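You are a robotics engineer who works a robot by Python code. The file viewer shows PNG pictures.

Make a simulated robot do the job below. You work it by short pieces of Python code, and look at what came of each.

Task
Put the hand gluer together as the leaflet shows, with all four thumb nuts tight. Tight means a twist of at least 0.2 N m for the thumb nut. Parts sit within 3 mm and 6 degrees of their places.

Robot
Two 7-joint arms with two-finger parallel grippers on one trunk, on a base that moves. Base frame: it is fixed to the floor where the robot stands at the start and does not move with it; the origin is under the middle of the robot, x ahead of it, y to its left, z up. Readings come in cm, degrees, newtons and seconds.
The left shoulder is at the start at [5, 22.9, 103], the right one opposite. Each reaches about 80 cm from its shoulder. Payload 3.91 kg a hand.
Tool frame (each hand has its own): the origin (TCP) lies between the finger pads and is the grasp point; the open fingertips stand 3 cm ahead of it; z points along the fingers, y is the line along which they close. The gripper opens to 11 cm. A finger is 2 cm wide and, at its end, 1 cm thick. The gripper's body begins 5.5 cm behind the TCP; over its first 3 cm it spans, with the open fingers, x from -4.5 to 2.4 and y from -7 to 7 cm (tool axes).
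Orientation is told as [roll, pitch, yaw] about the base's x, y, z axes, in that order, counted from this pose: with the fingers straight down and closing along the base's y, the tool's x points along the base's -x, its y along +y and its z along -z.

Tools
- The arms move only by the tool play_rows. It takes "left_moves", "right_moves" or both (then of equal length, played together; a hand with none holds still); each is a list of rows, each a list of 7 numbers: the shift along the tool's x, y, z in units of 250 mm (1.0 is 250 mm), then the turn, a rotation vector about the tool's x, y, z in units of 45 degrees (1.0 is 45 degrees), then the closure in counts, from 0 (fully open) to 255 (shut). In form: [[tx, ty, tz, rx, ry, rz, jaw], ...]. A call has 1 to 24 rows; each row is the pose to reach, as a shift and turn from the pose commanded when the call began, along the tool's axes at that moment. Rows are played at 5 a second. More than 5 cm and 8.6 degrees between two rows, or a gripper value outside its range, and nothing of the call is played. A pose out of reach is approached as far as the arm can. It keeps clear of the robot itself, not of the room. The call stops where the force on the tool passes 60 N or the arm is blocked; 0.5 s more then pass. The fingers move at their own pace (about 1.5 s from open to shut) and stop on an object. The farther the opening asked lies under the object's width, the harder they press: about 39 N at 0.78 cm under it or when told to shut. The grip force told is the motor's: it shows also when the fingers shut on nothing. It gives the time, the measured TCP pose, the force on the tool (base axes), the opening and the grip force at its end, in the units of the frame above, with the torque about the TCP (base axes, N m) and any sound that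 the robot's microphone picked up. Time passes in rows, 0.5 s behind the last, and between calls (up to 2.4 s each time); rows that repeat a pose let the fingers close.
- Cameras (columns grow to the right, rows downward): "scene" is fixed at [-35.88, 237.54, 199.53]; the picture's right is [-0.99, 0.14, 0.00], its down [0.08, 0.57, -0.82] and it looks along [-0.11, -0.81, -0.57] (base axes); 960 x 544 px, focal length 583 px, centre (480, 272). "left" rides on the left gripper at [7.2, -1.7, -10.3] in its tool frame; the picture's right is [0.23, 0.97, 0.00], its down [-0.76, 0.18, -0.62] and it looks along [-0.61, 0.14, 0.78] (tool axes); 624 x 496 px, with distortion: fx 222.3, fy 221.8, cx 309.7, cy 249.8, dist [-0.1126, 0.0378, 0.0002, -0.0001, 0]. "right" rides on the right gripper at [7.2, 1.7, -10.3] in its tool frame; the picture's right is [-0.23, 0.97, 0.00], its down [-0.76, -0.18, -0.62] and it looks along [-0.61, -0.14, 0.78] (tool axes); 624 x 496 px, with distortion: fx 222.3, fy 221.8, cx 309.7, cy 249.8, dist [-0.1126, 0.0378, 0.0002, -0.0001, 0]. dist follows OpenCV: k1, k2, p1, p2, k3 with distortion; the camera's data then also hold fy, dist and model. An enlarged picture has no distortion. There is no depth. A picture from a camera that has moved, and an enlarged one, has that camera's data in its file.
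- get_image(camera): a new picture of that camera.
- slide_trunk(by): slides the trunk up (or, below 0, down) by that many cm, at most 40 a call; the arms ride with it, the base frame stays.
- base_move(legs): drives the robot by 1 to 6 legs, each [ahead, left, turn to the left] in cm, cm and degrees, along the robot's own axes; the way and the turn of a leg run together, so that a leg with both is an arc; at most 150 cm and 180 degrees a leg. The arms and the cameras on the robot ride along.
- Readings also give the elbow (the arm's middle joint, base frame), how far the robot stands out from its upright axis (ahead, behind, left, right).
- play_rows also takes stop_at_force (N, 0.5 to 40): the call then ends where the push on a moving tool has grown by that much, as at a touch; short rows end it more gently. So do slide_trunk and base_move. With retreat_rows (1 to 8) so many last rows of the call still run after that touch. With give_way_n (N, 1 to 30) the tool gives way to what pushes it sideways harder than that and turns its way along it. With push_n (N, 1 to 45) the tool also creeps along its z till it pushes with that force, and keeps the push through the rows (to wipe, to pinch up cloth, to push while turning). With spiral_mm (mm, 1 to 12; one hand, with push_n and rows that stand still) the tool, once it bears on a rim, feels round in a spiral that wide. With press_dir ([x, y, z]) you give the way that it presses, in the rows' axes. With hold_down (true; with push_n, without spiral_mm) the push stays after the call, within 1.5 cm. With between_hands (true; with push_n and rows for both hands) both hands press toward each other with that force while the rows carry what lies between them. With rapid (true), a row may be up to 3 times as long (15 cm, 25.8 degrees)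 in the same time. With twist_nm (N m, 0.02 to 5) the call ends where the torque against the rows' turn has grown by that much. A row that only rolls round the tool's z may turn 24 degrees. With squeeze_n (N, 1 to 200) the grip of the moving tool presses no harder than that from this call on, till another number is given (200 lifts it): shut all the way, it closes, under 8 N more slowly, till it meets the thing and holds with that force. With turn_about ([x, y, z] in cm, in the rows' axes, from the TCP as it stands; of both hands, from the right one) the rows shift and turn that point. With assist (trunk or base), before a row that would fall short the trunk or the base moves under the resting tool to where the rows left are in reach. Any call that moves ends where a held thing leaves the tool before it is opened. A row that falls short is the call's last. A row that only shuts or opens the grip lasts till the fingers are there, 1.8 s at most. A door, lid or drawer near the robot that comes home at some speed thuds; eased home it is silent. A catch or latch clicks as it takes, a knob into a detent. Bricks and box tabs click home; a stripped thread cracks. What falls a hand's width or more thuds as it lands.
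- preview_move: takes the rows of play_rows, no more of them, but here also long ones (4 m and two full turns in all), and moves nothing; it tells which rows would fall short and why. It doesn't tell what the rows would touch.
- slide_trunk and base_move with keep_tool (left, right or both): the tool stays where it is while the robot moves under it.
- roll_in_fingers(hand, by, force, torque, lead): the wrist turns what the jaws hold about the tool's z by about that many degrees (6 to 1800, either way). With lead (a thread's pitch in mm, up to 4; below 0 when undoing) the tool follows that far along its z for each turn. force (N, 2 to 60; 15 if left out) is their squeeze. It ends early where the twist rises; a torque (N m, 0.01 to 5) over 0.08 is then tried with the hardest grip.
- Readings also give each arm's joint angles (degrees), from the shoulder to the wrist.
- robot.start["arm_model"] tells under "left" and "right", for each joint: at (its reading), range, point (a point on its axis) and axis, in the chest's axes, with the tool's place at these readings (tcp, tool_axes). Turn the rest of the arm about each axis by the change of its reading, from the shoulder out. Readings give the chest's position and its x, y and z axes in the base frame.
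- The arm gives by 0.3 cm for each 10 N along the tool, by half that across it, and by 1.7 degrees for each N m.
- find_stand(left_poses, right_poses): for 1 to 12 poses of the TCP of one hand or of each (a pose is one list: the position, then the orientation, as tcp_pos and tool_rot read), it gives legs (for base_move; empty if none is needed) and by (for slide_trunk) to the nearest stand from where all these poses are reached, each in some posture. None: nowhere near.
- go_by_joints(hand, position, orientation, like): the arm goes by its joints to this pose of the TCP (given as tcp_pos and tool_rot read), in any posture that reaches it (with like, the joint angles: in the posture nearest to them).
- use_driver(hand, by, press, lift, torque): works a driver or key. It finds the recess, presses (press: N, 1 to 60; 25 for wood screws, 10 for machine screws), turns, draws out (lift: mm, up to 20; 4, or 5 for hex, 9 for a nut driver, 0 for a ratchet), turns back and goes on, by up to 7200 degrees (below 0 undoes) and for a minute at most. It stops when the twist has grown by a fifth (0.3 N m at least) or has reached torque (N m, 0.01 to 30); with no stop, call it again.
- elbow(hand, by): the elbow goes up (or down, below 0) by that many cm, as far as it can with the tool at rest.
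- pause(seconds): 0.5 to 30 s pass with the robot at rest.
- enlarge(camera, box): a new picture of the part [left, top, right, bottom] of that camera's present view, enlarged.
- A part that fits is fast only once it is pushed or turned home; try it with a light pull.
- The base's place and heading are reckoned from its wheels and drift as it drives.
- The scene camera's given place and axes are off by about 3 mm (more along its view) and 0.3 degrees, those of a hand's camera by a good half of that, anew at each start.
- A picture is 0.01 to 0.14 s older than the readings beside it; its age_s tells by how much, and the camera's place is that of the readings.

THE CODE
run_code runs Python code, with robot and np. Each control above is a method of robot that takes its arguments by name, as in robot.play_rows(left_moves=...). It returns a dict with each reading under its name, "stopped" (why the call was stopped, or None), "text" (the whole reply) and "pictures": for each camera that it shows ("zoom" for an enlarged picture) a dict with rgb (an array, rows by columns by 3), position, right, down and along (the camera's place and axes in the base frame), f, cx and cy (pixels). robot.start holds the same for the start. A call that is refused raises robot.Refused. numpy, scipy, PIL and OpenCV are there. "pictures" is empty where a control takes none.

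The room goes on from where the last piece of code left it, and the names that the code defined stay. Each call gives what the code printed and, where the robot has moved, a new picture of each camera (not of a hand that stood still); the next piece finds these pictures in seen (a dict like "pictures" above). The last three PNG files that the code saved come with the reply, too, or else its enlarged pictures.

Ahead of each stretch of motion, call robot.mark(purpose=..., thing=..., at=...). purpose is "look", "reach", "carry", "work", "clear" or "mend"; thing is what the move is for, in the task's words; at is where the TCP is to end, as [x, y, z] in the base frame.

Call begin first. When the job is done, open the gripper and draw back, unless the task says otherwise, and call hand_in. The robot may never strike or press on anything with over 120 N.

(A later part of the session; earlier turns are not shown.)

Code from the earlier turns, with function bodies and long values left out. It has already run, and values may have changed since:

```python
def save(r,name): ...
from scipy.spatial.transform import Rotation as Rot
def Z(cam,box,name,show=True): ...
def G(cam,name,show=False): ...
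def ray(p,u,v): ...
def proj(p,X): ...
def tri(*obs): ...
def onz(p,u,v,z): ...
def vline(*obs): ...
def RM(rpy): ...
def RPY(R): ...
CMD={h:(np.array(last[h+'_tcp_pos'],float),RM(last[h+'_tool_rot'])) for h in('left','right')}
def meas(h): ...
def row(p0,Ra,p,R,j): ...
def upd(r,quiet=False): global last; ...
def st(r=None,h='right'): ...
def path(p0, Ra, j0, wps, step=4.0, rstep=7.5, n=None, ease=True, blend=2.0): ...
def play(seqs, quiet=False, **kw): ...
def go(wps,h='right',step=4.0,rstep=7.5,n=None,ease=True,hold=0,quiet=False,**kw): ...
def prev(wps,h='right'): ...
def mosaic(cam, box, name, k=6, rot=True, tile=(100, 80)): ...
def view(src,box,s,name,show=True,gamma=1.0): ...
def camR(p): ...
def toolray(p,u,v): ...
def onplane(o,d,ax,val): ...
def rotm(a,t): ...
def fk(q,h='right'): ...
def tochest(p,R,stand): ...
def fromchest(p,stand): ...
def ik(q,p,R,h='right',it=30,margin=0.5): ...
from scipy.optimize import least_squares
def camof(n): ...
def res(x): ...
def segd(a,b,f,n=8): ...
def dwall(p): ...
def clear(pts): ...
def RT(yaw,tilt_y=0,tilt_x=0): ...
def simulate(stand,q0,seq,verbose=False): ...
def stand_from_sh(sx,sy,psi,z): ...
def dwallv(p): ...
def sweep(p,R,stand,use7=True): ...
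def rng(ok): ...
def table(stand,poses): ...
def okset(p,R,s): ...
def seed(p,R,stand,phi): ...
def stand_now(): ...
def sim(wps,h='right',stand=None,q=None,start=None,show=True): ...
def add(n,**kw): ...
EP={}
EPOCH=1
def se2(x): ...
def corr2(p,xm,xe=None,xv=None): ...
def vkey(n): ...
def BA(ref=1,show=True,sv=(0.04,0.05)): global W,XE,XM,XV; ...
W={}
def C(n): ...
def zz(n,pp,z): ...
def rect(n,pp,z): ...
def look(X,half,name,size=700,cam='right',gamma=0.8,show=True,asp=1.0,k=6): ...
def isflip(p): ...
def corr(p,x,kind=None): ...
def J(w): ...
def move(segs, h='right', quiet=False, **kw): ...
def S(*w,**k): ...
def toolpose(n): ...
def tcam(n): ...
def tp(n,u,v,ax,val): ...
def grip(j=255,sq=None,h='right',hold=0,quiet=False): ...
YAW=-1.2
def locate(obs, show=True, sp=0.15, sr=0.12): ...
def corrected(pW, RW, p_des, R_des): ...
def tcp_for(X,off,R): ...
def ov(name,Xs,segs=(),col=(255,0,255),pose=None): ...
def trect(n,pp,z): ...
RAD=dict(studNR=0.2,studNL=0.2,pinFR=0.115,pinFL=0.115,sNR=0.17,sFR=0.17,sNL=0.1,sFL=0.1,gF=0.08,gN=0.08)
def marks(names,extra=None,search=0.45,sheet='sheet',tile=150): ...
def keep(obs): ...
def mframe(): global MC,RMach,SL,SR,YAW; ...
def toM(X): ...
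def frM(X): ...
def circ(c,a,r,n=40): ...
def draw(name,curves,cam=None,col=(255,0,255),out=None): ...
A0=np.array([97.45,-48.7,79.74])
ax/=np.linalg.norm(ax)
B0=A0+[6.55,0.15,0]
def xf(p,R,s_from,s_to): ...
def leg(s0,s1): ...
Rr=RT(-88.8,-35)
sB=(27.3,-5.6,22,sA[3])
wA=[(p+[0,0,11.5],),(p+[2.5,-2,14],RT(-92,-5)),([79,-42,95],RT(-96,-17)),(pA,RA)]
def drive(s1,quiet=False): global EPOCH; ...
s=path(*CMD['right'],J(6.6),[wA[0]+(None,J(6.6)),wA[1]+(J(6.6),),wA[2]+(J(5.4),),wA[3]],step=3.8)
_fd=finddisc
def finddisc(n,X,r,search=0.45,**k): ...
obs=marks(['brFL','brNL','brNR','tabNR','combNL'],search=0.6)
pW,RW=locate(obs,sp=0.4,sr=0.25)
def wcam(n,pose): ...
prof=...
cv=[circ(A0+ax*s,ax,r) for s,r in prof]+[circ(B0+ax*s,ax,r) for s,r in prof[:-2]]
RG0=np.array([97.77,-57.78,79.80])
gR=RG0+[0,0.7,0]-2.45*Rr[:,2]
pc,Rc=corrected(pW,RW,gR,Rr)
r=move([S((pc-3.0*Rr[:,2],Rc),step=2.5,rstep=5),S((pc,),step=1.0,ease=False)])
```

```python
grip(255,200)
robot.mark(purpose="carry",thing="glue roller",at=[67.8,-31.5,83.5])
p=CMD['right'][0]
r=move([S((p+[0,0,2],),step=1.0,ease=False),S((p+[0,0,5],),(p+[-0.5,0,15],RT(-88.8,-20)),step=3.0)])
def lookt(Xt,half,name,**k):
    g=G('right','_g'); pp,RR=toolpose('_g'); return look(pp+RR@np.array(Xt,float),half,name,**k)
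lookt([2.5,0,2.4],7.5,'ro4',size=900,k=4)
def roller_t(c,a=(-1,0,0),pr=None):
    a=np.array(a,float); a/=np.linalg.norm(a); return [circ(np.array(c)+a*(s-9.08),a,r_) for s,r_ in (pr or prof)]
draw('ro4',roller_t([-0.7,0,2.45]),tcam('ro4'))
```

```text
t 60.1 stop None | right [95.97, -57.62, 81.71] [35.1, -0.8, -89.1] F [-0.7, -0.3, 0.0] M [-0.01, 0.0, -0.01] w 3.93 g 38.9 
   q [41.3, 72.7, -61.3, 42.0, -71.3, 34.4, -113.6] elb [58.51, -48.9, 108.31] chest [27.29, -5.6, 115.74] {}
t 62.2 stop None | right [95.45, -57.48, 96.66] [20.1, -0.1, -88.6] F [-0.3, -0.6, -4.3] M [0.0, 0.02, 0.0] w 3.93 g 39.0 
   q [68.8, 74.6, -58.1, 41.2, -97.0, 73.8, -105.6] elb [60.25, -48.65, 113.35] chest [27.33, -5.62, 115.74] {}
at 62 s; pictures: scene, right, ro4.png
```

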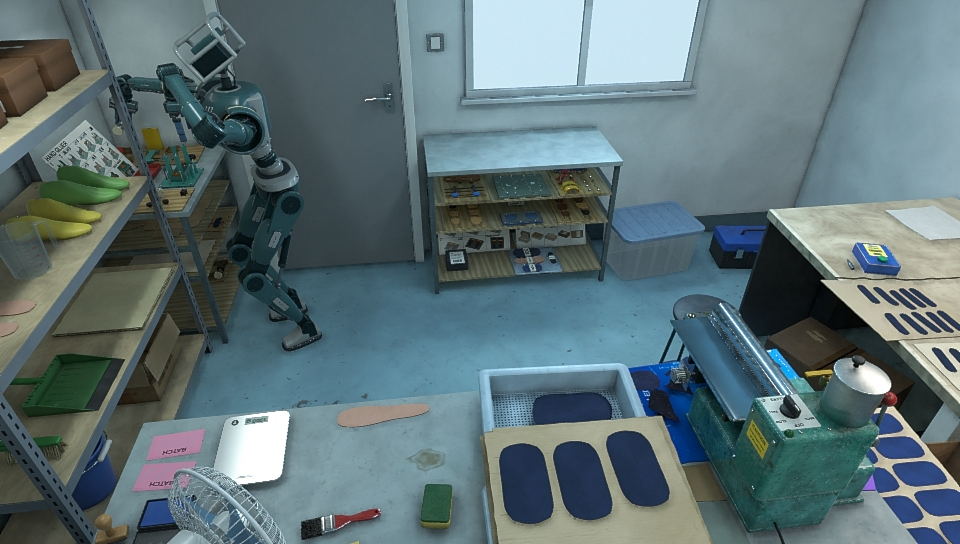

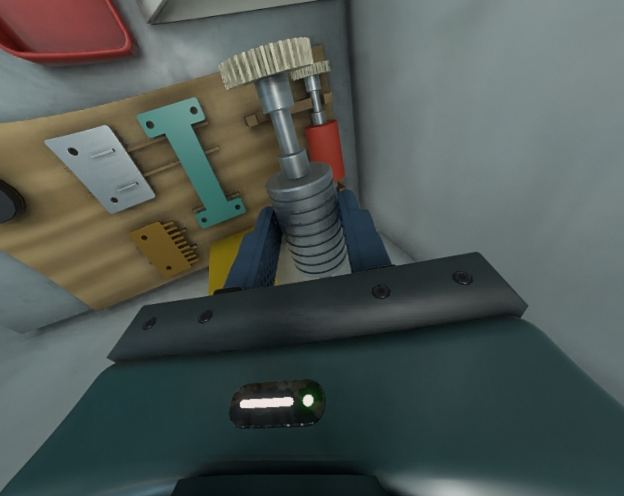

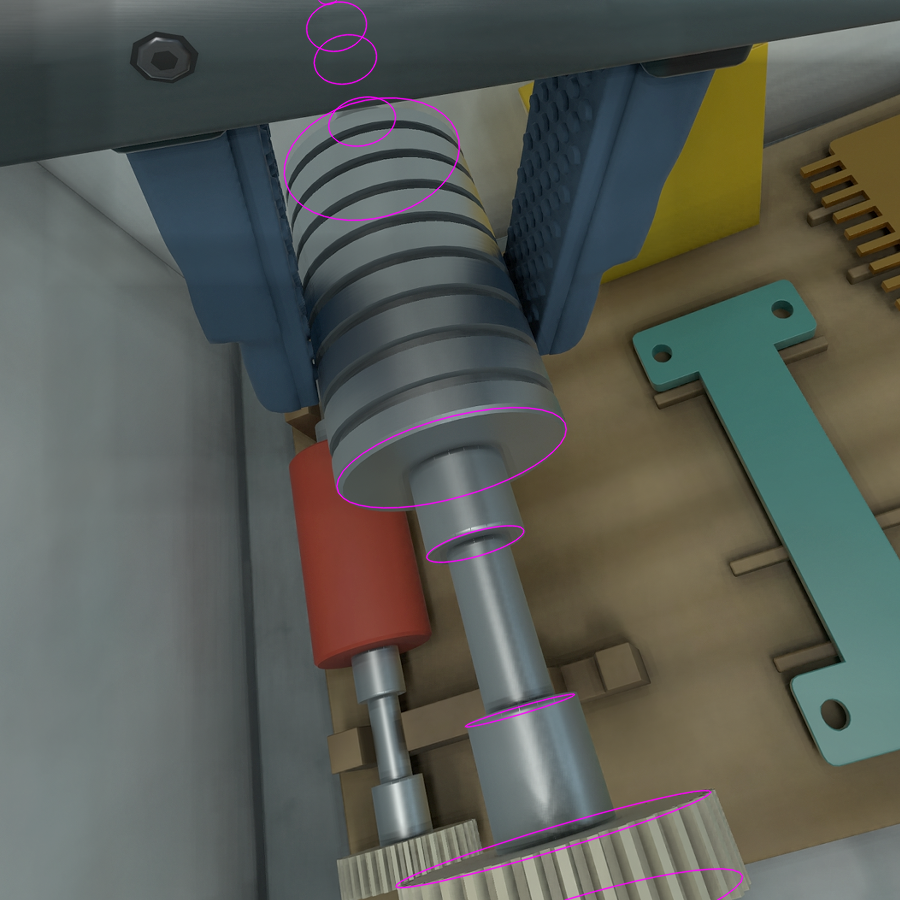

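```python
offR=np.array([-0.7,0,2.45])
r=drive((27.8,4.6,19.5,116))
Rt=RT(YAW-90); E=np.array([0.15,-0.05,0.15]); pt=tcp_for([*MC,92.3],offR,Rt)-E; print(pt)
w=[([80,-40,97.5],RT(YAW-90,-8)),([pt[0]+1,pt[1]-0.3,97.0],Rt),(pt,)]
q=sim(w)
if not r['stopped']:
    r=move([S(*w,step=3.5)])
    obs=marks(['sNL','sFL','studNL','pinFL','gF','gN'],search=0.6); pW,RW=locate(obs,sp=0.4,sr=0.25); print('roller',toM(pW+RW@offR))
```

```text
t 63.9 stop None | right [93.8, -49.98, 96.74] [20.2, -0.2, -90.8] F [0.5, 0.0, -3.7] M [-0.03, 0.02, 0.0] w 3.93 g 38.6 
   q [68.6, 74.7, -58.1, 41.6, -96.9, 73.6, -105.4] elb [59.09, -39.86, 113.39] chest [27.71, 4.72, 115.95] {}
base [ 27.71   4.72  19.55 115.95] [27.72, 4.82, 19.8]
[ 67.64 -31.43  94.6 ]
  sim clear   4.7 err  0.0 [ 58. 100. -63.  93. -87.  77. -75.] [ 48. -45. 119.]
  sim clear   4.2 err  0.0 [ 57. 112. -66. 122. -84.  78. -57.] [ 43. -46. 122.]
  sim clear   4.3 err  0.0 [ 56. 112. -70. 124. -86.  73. -56.] [ 42. -46. 122.]
t 66.5 stop None | right [67.35, -31.96, 94.7] [0.2, 0.0, -91.0] F [0.3, 0.3, -3.9] M [-0.02, 0.01, 0.03] w 3.93 g 38.5 
   q [55.3, 113.8, -69.6, 124.4, -85.5, 72.6, -57.1] elb [41.93, -45.75, 122.33] chest [27.66, 4.62, 115.78] {}
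located [ 67.43 -31.86  94.58] [  0.91   0.41 -91.57] cam-based [ 67.34 -31.99  94.86] cmd [ 67.64 -31.43  94.6 ] [  0.     0.   -91.13] res [  2.4  -7.1   1.1   0.5   2.3  -3.5   0.5   0.6   5.4  -0.2 -11.6   8.5]
roller [-0.32 -0.37 92.13]
at 67 s; pictures: scene, right, left, sheet.png
```

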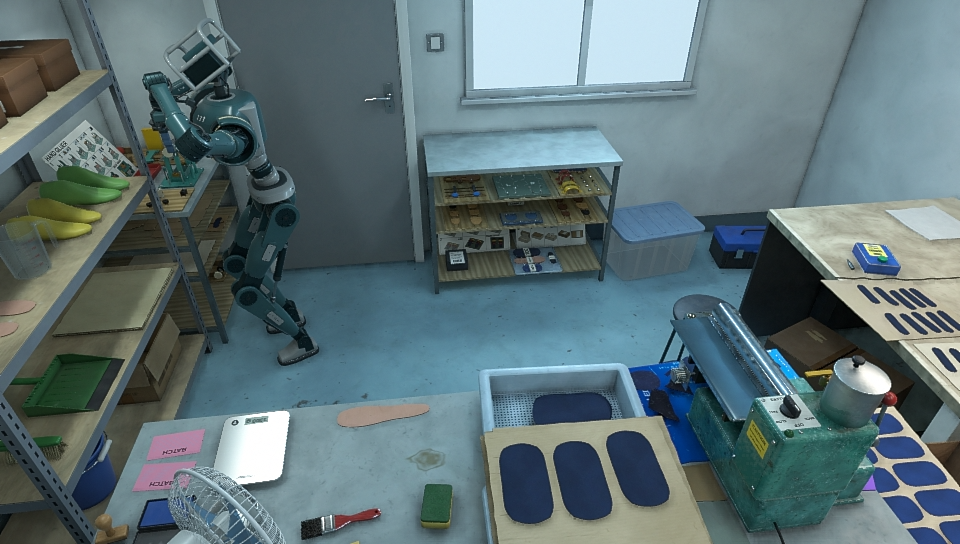

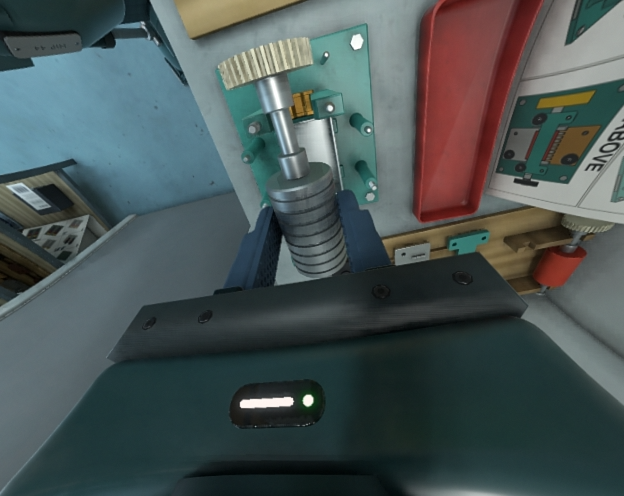

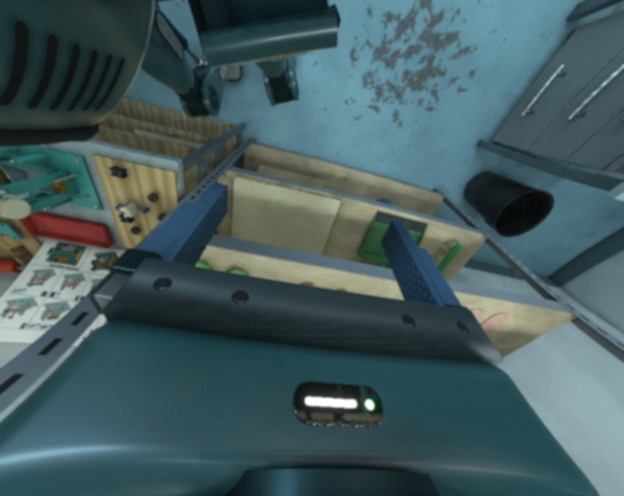

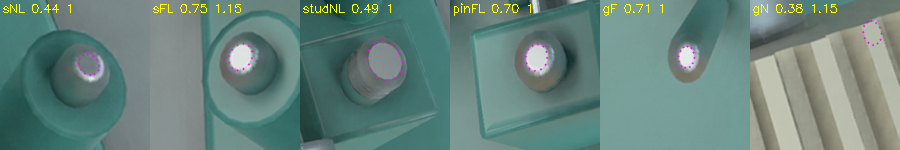

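```python
def locate(obs,show=True,sp=0.4,sr=0.2):
    obs=list(obs); p0,Ra=toolpose(obs[0][0]); dropped=[]
    while True:
        def res(x):
            R=Rot.from_rotvec(np.radians(x[3:])).as_matrix()@Ra; p=p0+x[:3]; o=[]
            for n,k,u,v in obs:
                X=W[k] if isinstance(k,str) else np.array(k); q=tcam(n); Xt=R.T@(X-p); d=np.linalg.norm(Xt-q['position'])
                o+=list((proj(q,Xt)-[u,v])/(q['f']*np.hypot(0.001,0.025/d)))
            return np.r_[o,x[:2]/sp,x[2]/0.15,x[3:5]/0.12,x[5]/sr]
        s=least_squares(res,np.zeros(6),loss='soft_l1'); e=np.linalg.norm(s.fun[:-6].reshape(-1,2),axis=1)
        if e.max()>3 and len(obs)>2: dropped.append(obs.pop(e.argmax())[1])
        else: break
    x=s.x; R=Rot.from_rotvec(np.radians(x[3:])).as_matrix()@Ra; p=p0+x[:3]
    if show: print('located',p,RPY(R),'cam',p0,'cmd',CMD['right'][0],RPY(CMD['right'][1]),'res',e.round(1),'dropped',dropped)
    return p,R
obs=marks(['sNL','sFL','sFR','studNL','pinFL','gF']); pW,RW=locate(obs); print('roller',toM(pW+RW@offR))
look(frM([0,5.8,81]),2.5,'a',size=500)
```

```text
located [ 67.53 -31.86  94.82] [  0.23   0.24 -90.84] cam [ 67.34 -31.99  94.86] cmd [ 67.64 -31.43  94.6 ] [  0.     0.   -91.13] res [0.6 0.2 0.1 0.3 0.4 0.1] dropped []
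roller [-0.24 -0.38 92.37]
at 67 s; pictures: sheet.png, a.png
```

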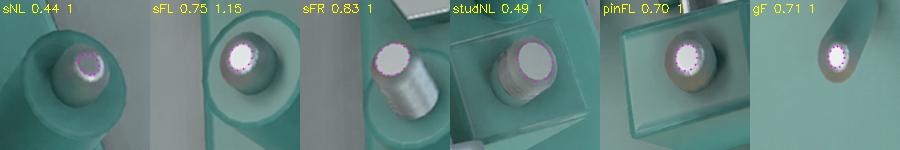

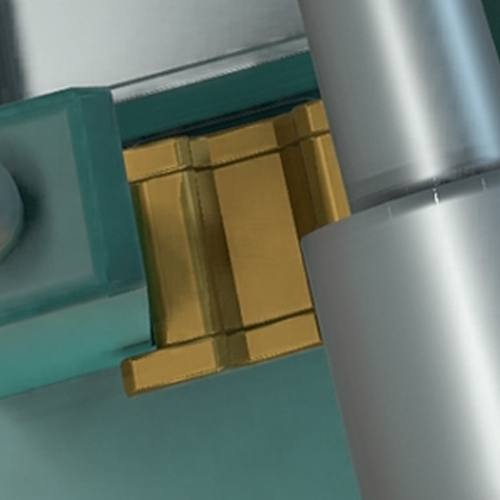

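```python
pc,Rc=corrected(pW,RW,tcp_for([*MC,83.0],offR,Rt),Rt)
r=move([S((pc+[0,0,7.5],Rc),(pc,Rc),step=1.6)])
obs=marks(['sNL','sFL','studNL','pinFL','gF']); pW,RW=locate(obs); print('roller',toM(pW+RW@offR), toM(pW+RW@(offR+[5.8,0,0])), toM(pW+RW@(offR-[5.8,0,0])))
look(frM([0,5.8,82]),2.8,'a',size=600)
```

```text
t 68.3 stop None | right [67.53, -31.48, 85.41] [0.3, 0.0, -91.0] F [-0.3, -0.6, -3.5] M [-0.02, 0.03, -0.02] w 3.93 g 38.8 
   q [47.9, 105.3, -79.7, 120.1, -96.8, 58.2, -51.7] elb [46.2, -45.14, 120.39] chest [27.66, 4.63, 115.78] {}
located [ 67.83 -31.35  85.45] [  0.31   0.23 -90.79] cam [ 67.78 -31.5   85.51] cmd [ 67.89 -31.05  85.23] [ -0.23  -0.24 -91.43] res [0.5 0.5 0.3 0.2 0.4] dropped []
roller [ 0.06  0.14 83.  ] [ 0.03  5.94 83.02] [ 0.1  -5.66 82.97]
at 68 s; pictures: scene, right, sheet.png, a.png
```

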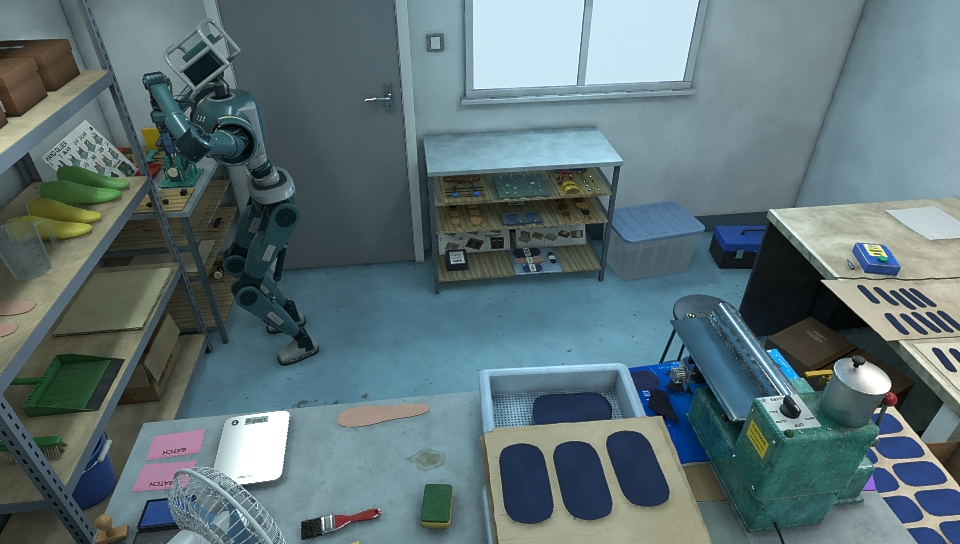

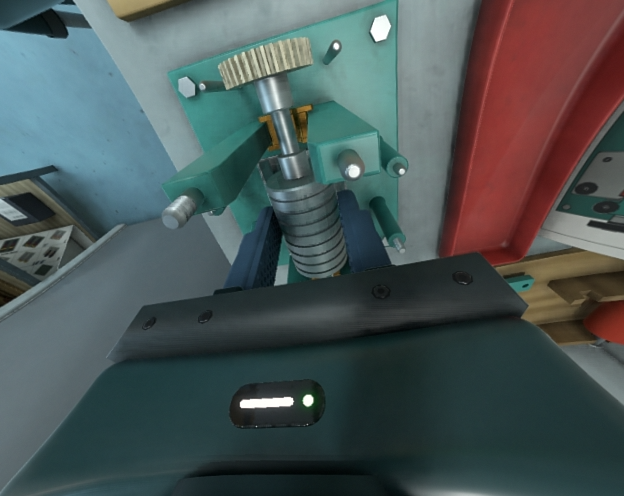

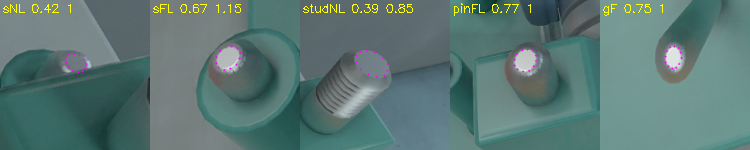

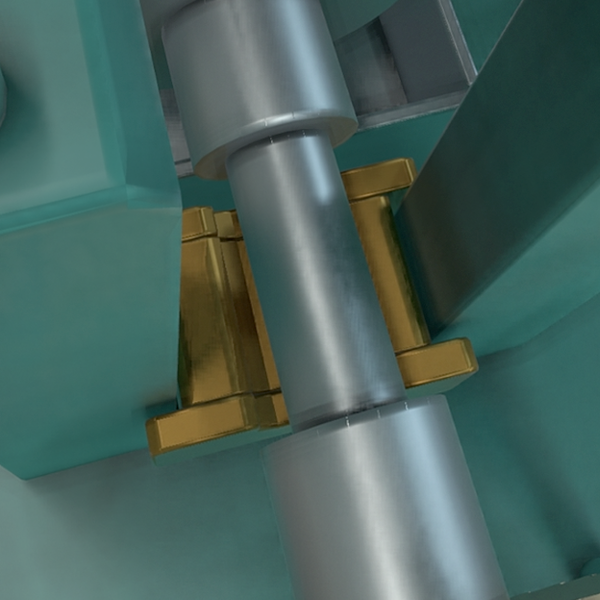

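```python
q=wcam('a',(pW,RW))
print('brass',toM([onz(q,u,v,81.25) for u,v in ((160,450),(472,373),(410,160),(208,208))]))
print('collars',toM([onz(q,u,v,83.0) for u,v in ((264,445),(444,396),(196,172),(358,122))]))
```

```text
brass [[ 1.55  6.75 81.25]
 [-1.48  6.81 81.25]
 [-1.54  4.88 81.25]
 [ 0.62  4.86 81.25]]
collars [[ 0.73  7.02 83.  ]
 [-0.81  7.02 83.  ]
 [ 0.78  4.89 83.  ]
 [-0.79  4.8  83.  ]]
at 68 s; pictures: none, as the robot has not moved
```

```python
p=CMD['right'][0]+[-0.03,-0.12,0]
r=move([S((p+[0,0,-0.6],),n=1,hold=1),S((p+[0,0,-2.4],),step=0.25,ease=False)],stop_at_force=7)
obs=marks(['sFL','studNL','pinFL','gF']); pW,RW=locate(obs); print('roller',toM(pW+RW@offR))
look(frM([0,5.8,81.5]),2.8,'a',size=600)
```

```text
t 70.5 stop stopped in row 8 (right hand): the force on the tool changed by as much as was asked; the commanded pose now lies on the row's line, as far along as the tool got | right [67.68, -31.67, 83.93] [-0.2, -0.5, -91.0] F [-0.2, 0.5, -2.6] M [0.02, 0.0, 0.01] w 3.93 g 39.1 
   q [46.7, 103.5, -80.6, 118.6, -98.4, 57.0, -50.9] elb [47.06, -45.23, 119.8] chest [27.64, 4.64, 115.78] {}
located [ 67.85 -31.48  84.  ] [ -0.22  -0.27 -90.85] cam [ 67.7  -31.62  83.96] cmd [ 67.68 -31.67  83.93] [ -0.2  -0.5 -91. ] res [0.6 0.3 0.1 0.3] dropped []
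roller [ 0.06 -0.01 81.55]
at 71 s; pictures: scene, right, sheet.png, a.png
```

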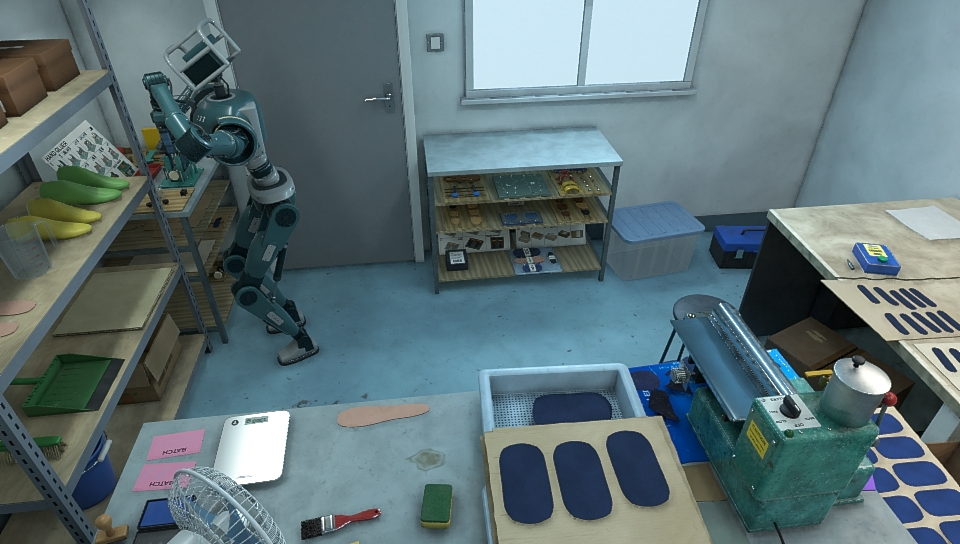

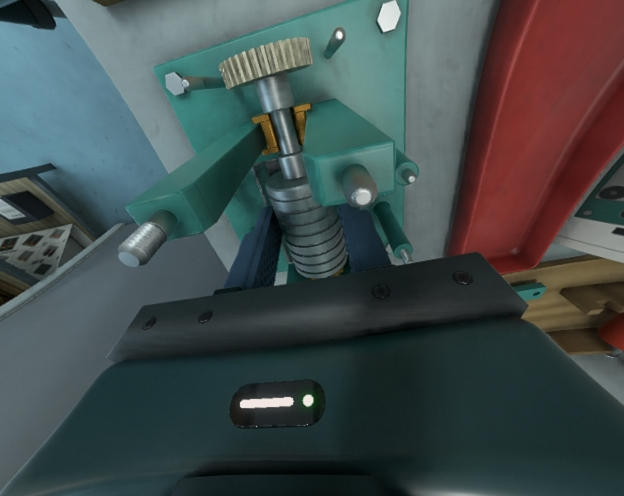

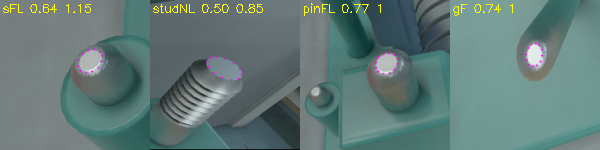

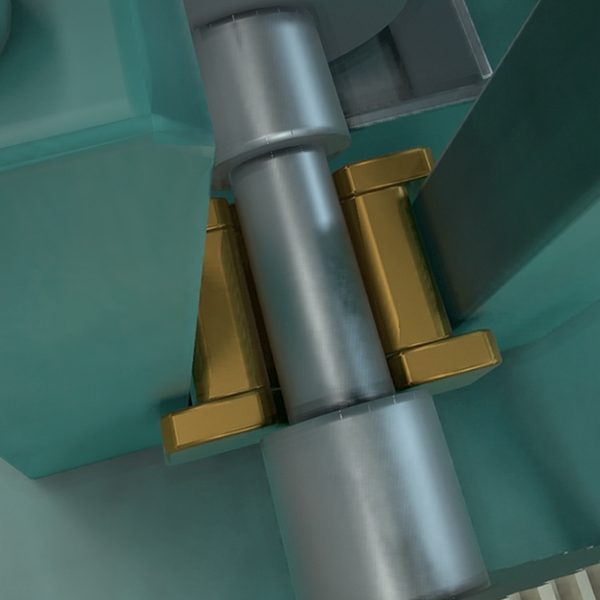

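```python
robot.mark(purpose="clear",thing="glue roller",at=[67.8,-31.5,96])
r=move([S(jaw=J(4.9))],quiet=True)
obs=marks(['sFL','studNL','pinFL','gF']); pW,RW=locate(obs)
look(frM([0,4,81.5]),6,'a',size=700,k=4)
aM=RMach@[0,-1,0]; draw('a',[circ(frM([0,9.08-s,81.3]),aM,r_) for s,r_ in prof[:6]],wcam('a',(pW,RW)))
print('table',zz('r5',[(172,524),(441,457),(340,320)],77.9)[:,:2], zz('r3',[(448,592),(568,609),(615,702),(478,685)],77.9)[:,:2])
print('comb',zz('c1',[(483,656),(785,590),(590,218),(385,625),(502,260)],77.9)[:,:2], zz('r3',[(628,640),(762,657),(808,730),(665,713)],77.9)[:,:2])
print('wall',zz('t1',[(600,197),(672,186)],76),zz('t1',[(577,170)],76.7),zz('c1',[(375,232),(440,218)],76),zz('ro2',[(185,275),(570,75)],76))
print({k:W[k] for k in('tabNL','tabNR','combNL','combNR')})
```

```text
located [ 67.85 -31.52  84.01] [ -0.18   0.18 -90.87] cam [ 67.83 -31.65  84.04] cmd [ 67.68 -31.67  83.93] [ -0.2  -0.5 -91. ] res [0.8 0.2 0.1 0.2] dropped []
table [[ 77.28 -49.  ]
 [ 77.56 -56.98]
 [ 83.06 -56.93]] [[ 82.9  -48.92]
 [ 83.09 -56.41]
 [ 77.51 -56.99]
 [ 77.08 -48.97]]
comb [[ 81.67 -59.8 ]
 [ 77.46 -59.79]
 [ 81.94 -67.71]
 [ 83.21 -60.54]
 [ 83.39 -67.01]] [[ 81.64 -59.44]
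 [ 81.99 -67.41]
 [ 77.85 -67.83]
 [ 77.37 -59.74]]
wall [[ 64.99 -69.49  76.  ]
 [ 63.34 -69.48  76.  ]] [[ 65.53 -69.74  76.7 ]] [[ 88.   -69.94  76.  ]
 [ 86.68 -70.06  76.  ]] [[106.75 -70.14  76.  ]
 [ 92.92 -70.54  76.  ]]
{'tabNL': array([ 78.7 , -50.31,  77.88]), 'tabNR': array([ 78.75, -55.62,  78.01]), 'combNL': array([ 78.92, -61.06,  77.94]), 'combNR': array([ 79.08, -66.49,  77.93])}
at 71 s; pictures: scene, right, sheet.png, a.png
```

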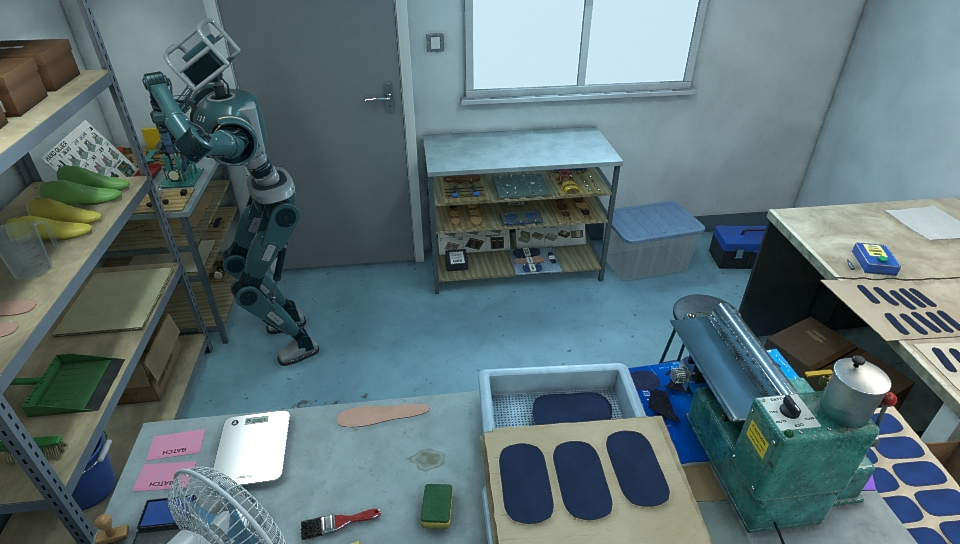

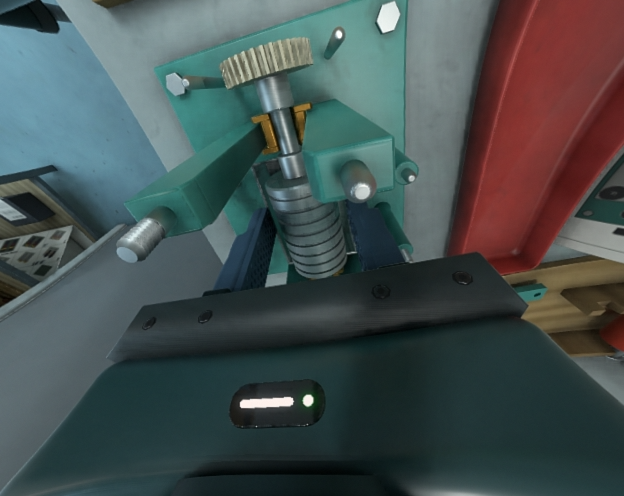

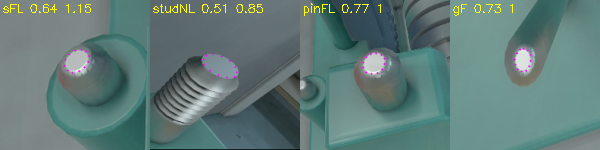

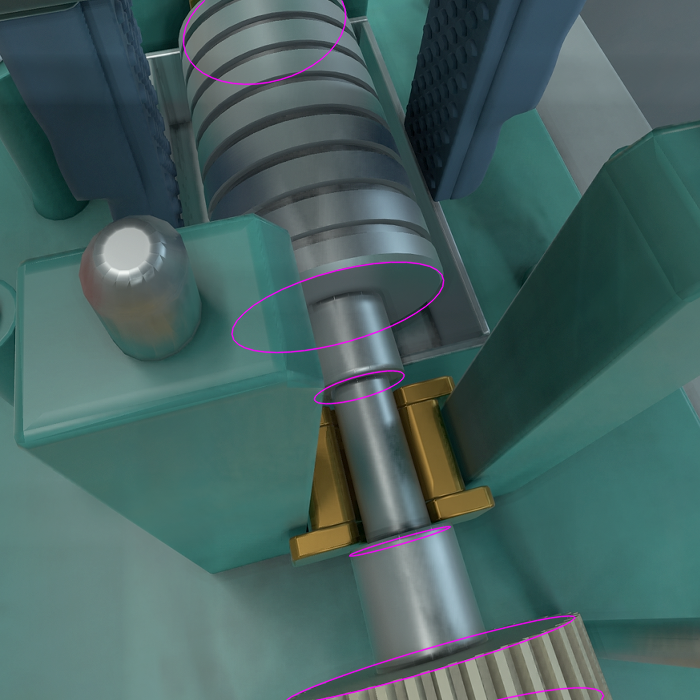

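```python
def RTL(yaw,tilt): return RM([0,0,yaw])@rotm([0,1,0],np.radians(tilt))   # tilt about the tool's own y
Rtab=RTL(-178.9,15); print(Rtab[:,2])
cT=np.array([79.43,-52.96,77.73]); gT=cT-2.4*Rtab[:,2]; Eo=CMD['right'][0]-pW; print(Eo)
p=CMD['right'][0]; pre=gT+Eo+[0,0,4.0]
w=[(p+[0,0,9],None,J(4.9)),(p+[1.5,-2,12],RT(-98),J(6)),([74.5,-44,95],RTL(-145,8),J(9.1)),(pre+[-0.5,1,3],Rtab),(pre,)]
sim(w)
robot.mark(purpose="reach",thing="feed table",at=list(gT))
r=move([S(*w,step=3.8)])
obs=marks(['tabNL','tabNR','combNL','combNR','wheel']); pW,RW=locate(obs)
look([79,-56,78],8,'f3',size=800,k=4)
```

```text
[ 0.26  0.   -0.97]
[-0.17 -0.15 -0.08]
  sim clear   4.3 err  0.0 [ 53. 111. -70. 124. -88.  70. -55.] [ 43. -46. 122.]
  sim clear   4.3 err  0.0 [ 54. 112. -66. 119. -83.  75. -54.] [ 43. -46. 122.]
  sim clear   4.2 err  0.0 [ 55. 111. -72.  95. -75.  68. -32.] [ 43. -46. 122.]
  sim clear   4.2 err  0.0 [ 53. 102. -84.  75. -70.  48. -14.] [ 47. -45. 119.]
  sim clear   5.0 err  0.0 [ 52.  98. -88.  69. -65.  45. -19.] [ 49. -45. 117.]
t 74.9 stop None | right [78.65, -53.03, 83.64] [-0.6, 15.3, -179.2] F [-0.6, -1.0, 1.1] M [-0.01, 0.0, 0.05] w 9.08 g 0.0 
   q [47.7, 97.5, -85.0, 68.9, -63.0, 43.6, -19.7] elb [48.96, -45.03, 117.17] chest [27.75, 4.74, 115.64] {}
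located [ 79.09 -52.98  83.58] [  -0.45   15.35 -179.25] cam [ 78.81 -53.08  83.73] cmd [ 78.64 -53.13  83.97] [   0.    15.  -178.9] res [0.1 0.1] dropped ['wheel', 'tabNR', 'combNL']
at 75 s; pictures: scene, right, sheet.png, f3.png
```

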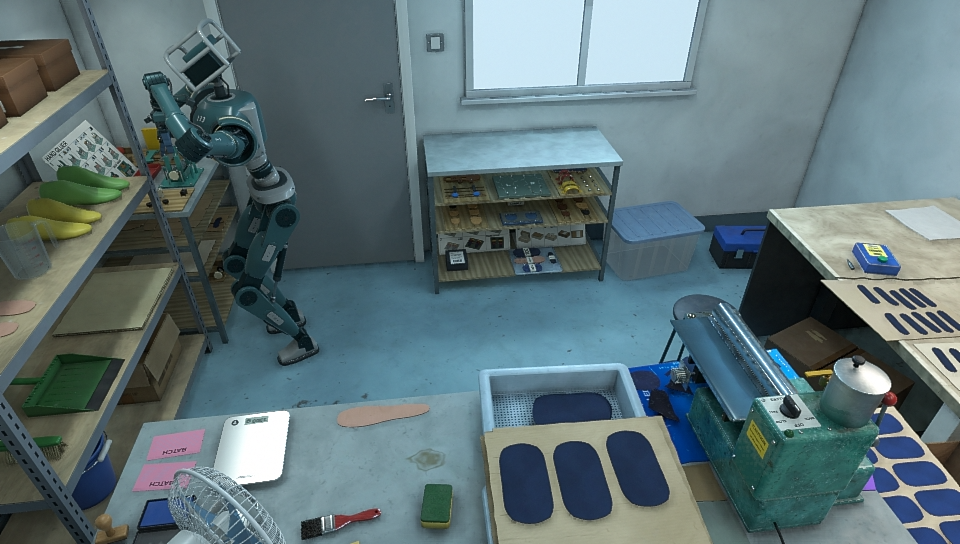

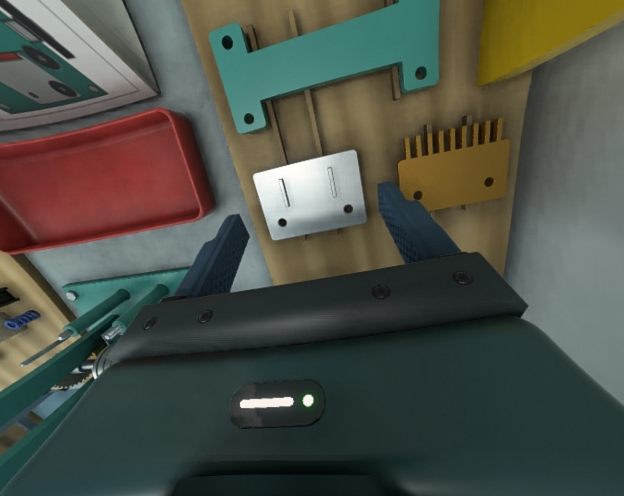

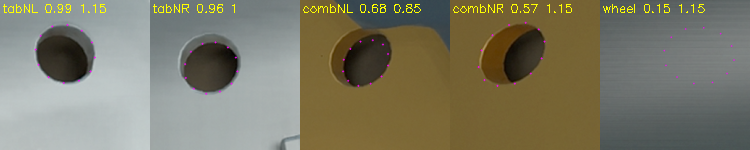

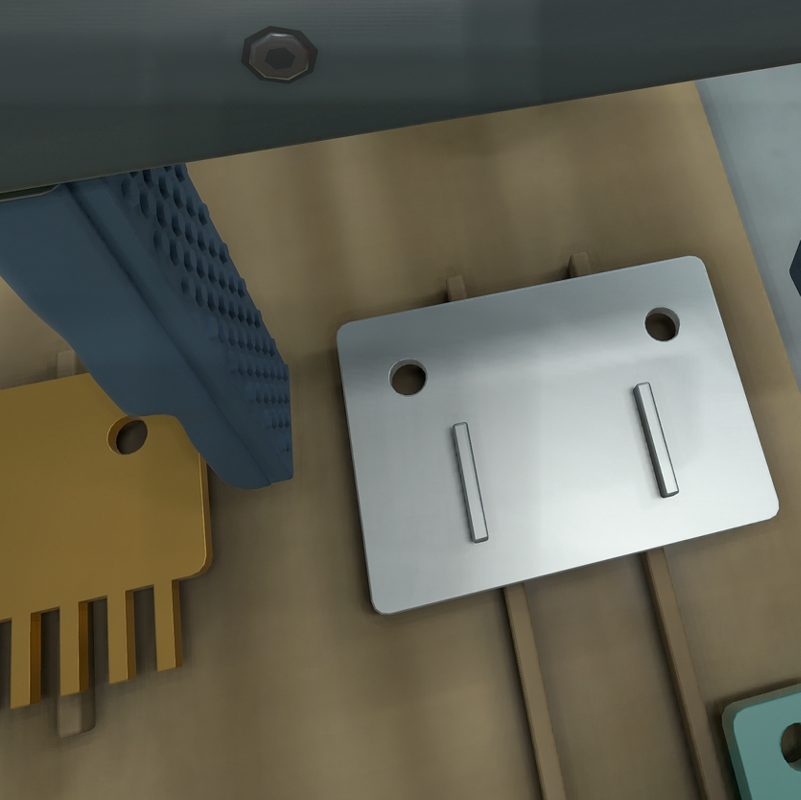

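```python
RAD.update(brFL=0.365,brNL=0.365,brNR=0.365,brFR=0.365,tabNL=0.375,tabNR=0.375,combNL=0.375,combNR=0.375)
_fd0=_fd
def finddisc(n,X,r,search=0.45,**k): 
    if r>0.29: k['interior']=False; k['rs']=(0.98,1.02)
    return _fd0(n,X,r,search,**k)
obs=marks(['tabNL','tabNR','combNL','combNR','brNL','brFL','brNR']); pW,RW=locate(obs)
q=wcam('f3',(pW,RW)); print([onz(q,u,v,77.93) for u,v in((407,377),(662,323))])
print([onz(q,u,v,77.93) for u,v in((335,325),(703,253),(780,514),(373,617))])
look([81,-68,78],5,'a',size=600,k=4)
```

```text
located [ 79.05 -52.9   83.74] [  -0.44   15.37 -178.96] cam [ 78.81 -53.08  83.73] cmd [ 78.64 -53.13  83.97] [   0.    15.  -178.9] res [1.4 0.3 0.6 1.2 1.3 1.3] dropped ['tabNL']
[array([ 78.78, -55.64,  77.93]), array([ 78.61, -50.2 ,  77.93])]
[array([ 77.43, -56.95,  77.93]), array([ 77.22, -48.9 ,  77.93]), array([ 82.81, -48.86,  77.93]), array([ 83.05, -56.82,  77.93])]
at 75 s; pictures: sheet.png, a.png
```

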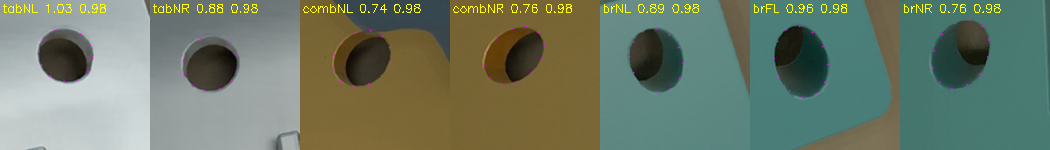

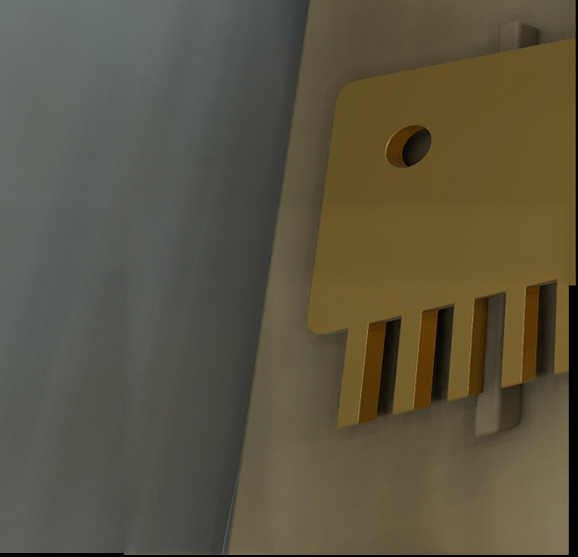

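```python
keep([o for o in obs]); EPO=dict(EP)
Rtab=RTL(-178.5,15); cT=np.array([79.42,-52.89,77.73]); gT=cT-2.4*Rtab[:,2]
pc,Rc=corrected(pW,RW,gT,Rtab)
r=move([S((pc+[0,0,1.5],Rc),n=2,ease=False),S((pc,),n=3,ease=False)],stop_at_force=6)
obs=marks(['tabNL','tabNR','brNL','brNR','combNR']); pG,RGr=locate(obs); print(gT)
```

```text
t 76.8 stop None | right [78.23, -53.04, 80.11] [0.1, 14.9, -178.9] F [0.5, 0.5, 0.0] M [0.04, 0.02, 0.0] w 9.08 g 0.1 
   q [45.4, 93.8, -88.2, 65.7, -59.4, 39.3, -22.3] elb [50.51, -44.43, 115.63] chest [27.74, 4.74, 115.64] {}
located [ 78.7  -52.95  80.19] [  -0.04   14.94 -178.8 ] cam [ 78.46 -53.11  80.09] cmd [ 78.39 -53.13  80.28] [   0.44   14.63 -178.44] res [1.7 0.1 0.4 0.8] dropped ['tabNL']
[ 78.8  -52.91  80.05]
at 77 s; pictures: scene, right, sheet.png
```

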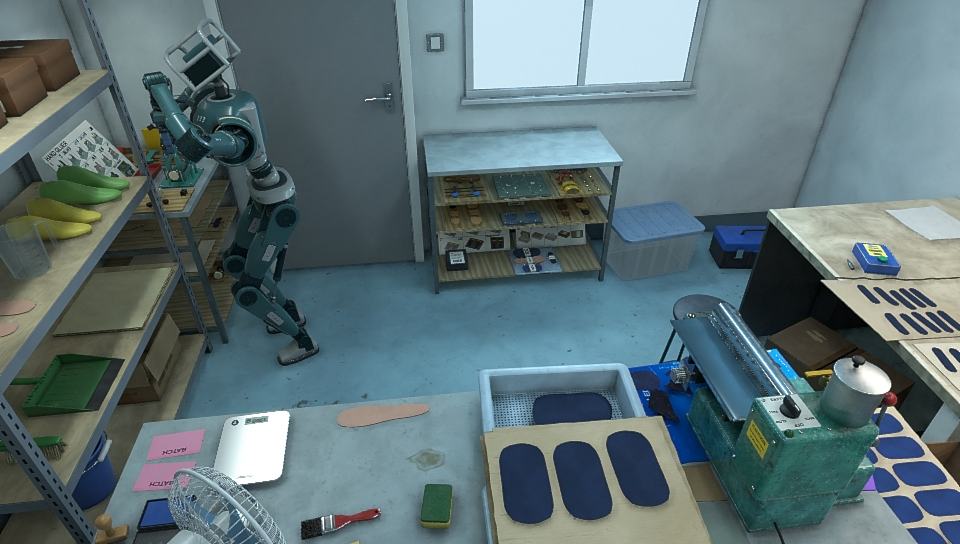

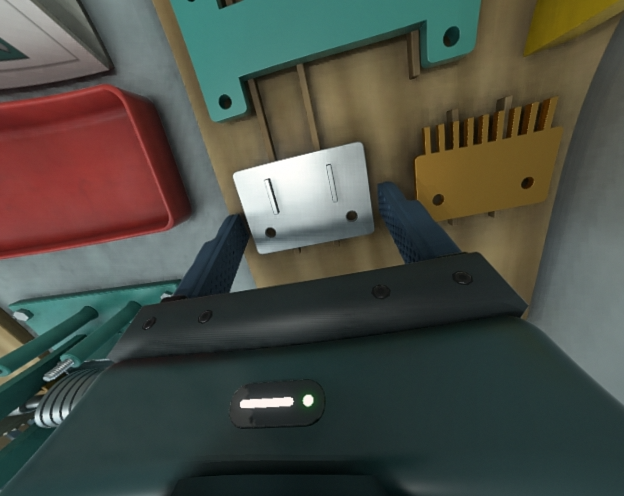

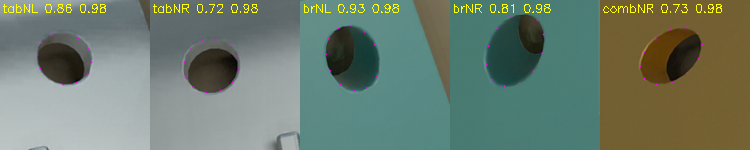

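```python
keep(obs); BA(sv=(0.08,0.1)); mframe(); pG,RGr=locate(obs); print({k:W[k] for k in('tabNL','tabNR','combNL','combNR')})
grip(255,25)
def holes_in_tool(names,pose,z):
    ob=marks(names); out=[]
    for n,k,u,v in ob: out.append(pose[1].T@(onz(wcam(n,pose),u,v,z)-pose[0]))
    print(np.array(out), 'spacing',np.linalg.norm(out[0]-out[1])); return np.array(out)
zT=(W['tabNL'][2]+W['tabNR'][2])/2
HT=holes_in_tool(['tabNL','tabNR'],(pG,RGr),zT); nT=RGr.T@[0,0,1.]
def pose_for(Ht,nt,Xw):
    # tool pose that puts the held holes Ht (tool frame) at Xw with the normal nt upright
    def fr(X,n):
        e=X[0]-X[1]; e-=n*(e@n); e/=np.linalg.norm(e); return np.stack([e,np.cross(n,e),n],1)
    Xw=np.array(Xw,float); R=fr(Xw,np.array([0,0,1.]))@fr(Ht,nt).T; return Xw.mean(0)-R@Ht.mean(0),R
def at(k,z): return np.r_[W[k][:2],z]
pt,Rt=pose_for(HT,nT,[at('sNL',85.3),at('sNR',85.3)]); Eo=CMD['right'][0]-pG; print(pt,RPY(Rt),Eo)
p=CMD['right'][0]; pt=pt+Eo*[0.5,1,0.5]
w=[(p+[0,0,3],),([76,-50,91.5],),([71,-44,95.3],Rt),([pt[0]+0.5,pt[1]-1,95.3],),(pt+[0,0,6],)]
sim(w+[(pt,)])
```

```text
mountR [ 0.17 -0.05 -0.04  0.1   0.06  0.39] +- [0.07 0.07 0.08 0.06 0.11 0.14] epochs {0: array([-0.1 , -0.08, -0.27]), 3: array([0.15, 0.09, 0.24])} rms 0.57
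 outlier pr3 trFL [-1.5  -2.36]
 outlier r3 guardTNL [ 2.63 -1.03]
 outlier v1_sNL sNL [-2.43  4.86]
located [ 78.71 -52.97  80.17] [  -0.02   14.92 -178.79] cam [ 78.46 -53.11  80.09] cmd [ 78.39 -53.13  80.28] [   0.44   14.63 -178.44] res [0.3 0.2 0.2 0.1 0.2] dropped []
{'tabNL': array([ 78.66, -50.26,  77.94]), 'tabNR': array([ 78.79, -55.67,  77.94]), 'combNL': array([ 78.94, -61.08,  77.91]), 'combNR': array([ 79.08, -66.5 ,  77.93])}
t 77.7 stop None | right [78.23, -53.06, 80.11] [0.0, 14.8, -178.6] F [-0.5, 0.3, 0.1] M [0.01, 0.01, 0.03] w 7.92 g 22.5 
   q [45.4, 93.7, -88.2, 65.6, -59.1, 39.3, -23.0] elb [50.51, -44.43, 115.63] chest [27.74, 4.74, 115.64] {}
[[-0.54 -2.74  2.16]
 [-0.54  2.66  2.16]] spacing 5.404195805499396
[ 61.95 -32.11  87.52] [ -0.02  14.92 178.95] [-0.32 -0.16  0.12]
  sim clear   5.3 err  0.0 [ 47.  97. -85.  69. -64.  44. -19.] [ 49. -45. 117.]
  sim clear   4.5 err  0.0 [ 48. 110. -77.  87. -72.  51.  -8.] [ 44. -45. 122.]
  sim clear   4.7 err  0.0 [ 47. 123. -74. 109. -76.  49.   7.] [ 39. -44. 126.]
  sim clear   6.2 err  0.0 [ 44. 136. -75. 139. -92.  41.  32.] [ 34. -42. 131.]
  sim clear   7.8 err  0.0 [ 43. 134. -77. 141. -99.  39.  39.] [ 35. -42. 131.]
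  sim clear   5.8 err  0.0 [  43.  124.  -88.  138. -119.   35.   53.] [ 39. -44. 127.]
at 78 s; pictures: scene, right, sheet.png
```

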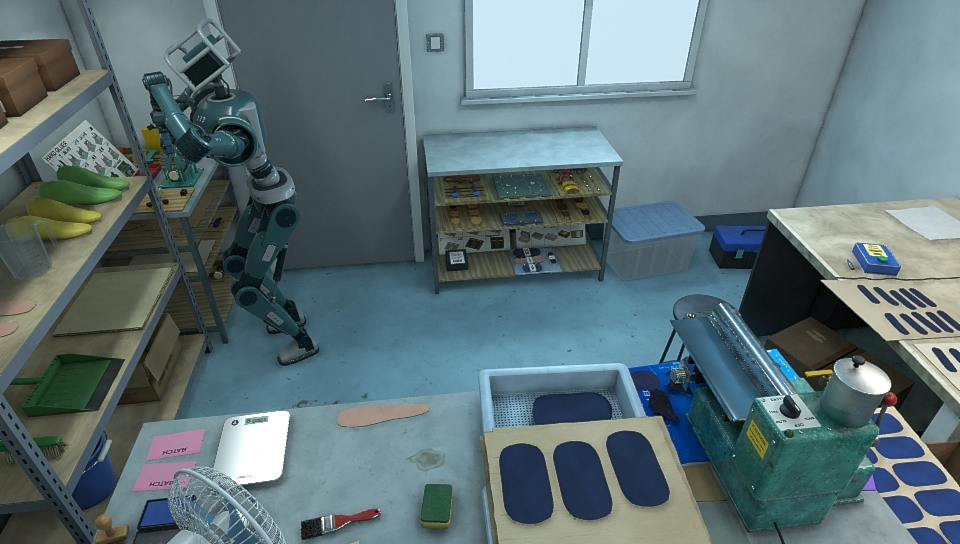

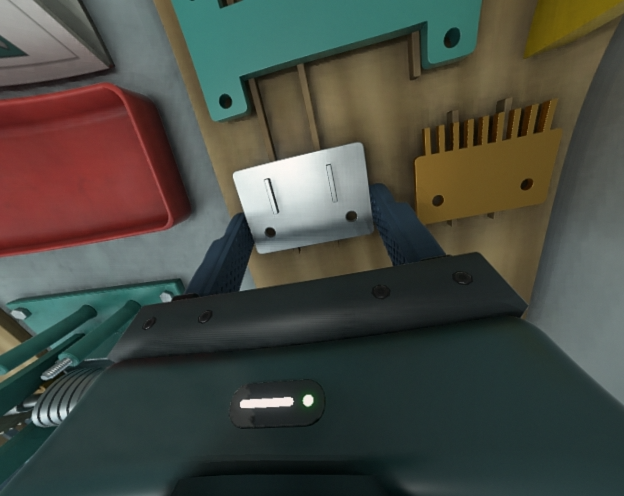

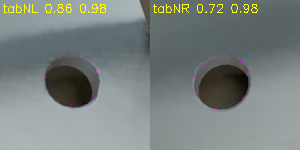

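```python
robot.mark(purpose="carry",thing="feed table",at=[62,-32.1,85.5])
r=move([S(*w,step=3.8),S((pt,),step=2.0)])
obs=marks(['studNL','studNR','pinFL','pinFR','gN','gF','sFL','sFR']); pW,RW=locate(obs)
print('holes',toM(pW+HT@RW.T),'pins',toM([W['sNL'],W['sNR']]))
look(frM([-4.5,0,85]),5.5,'a',size=700,k=4); draw('a',[circ(h,nT,0.375) for h in HT],tcam('a'))
```

```text
t 81.2 stop None | right [61.66, -32.36, 87.33] [-0.6, 14.9, 178.7] F [-0.6, 0.3, -1.1] M [-0.02, 0.02, 0.03] w 7.92 g 22.4 
   q [47.8, 123.6, -91.6, 137.4, -118.4, 37.3, 50.5] elb [38.42, -44.22, 125.99] chest [27.74, 4.74, 115.69] {}
not in view pinFR
not in view sFR
located [ 61.89 -32.19  87.48] [ -0.7   14.98 178.81] cam [ 61.76 -32.24  87.42] cmd [ 61.79 -32.28  87.58] [ -0.02  14.92 178.95] res [0.8 0.5 0.9 0.9] dropped ['gN', 'gF']
holes [[-5.86  2.64 85.28]
 [-5.84 -2.76 85.22]] pins [[-5.8   2.69 83.54]
 [-5.79 -2.71 83.97]]
at 81 s; pictures: scene, right, sheet.png, a.png
```

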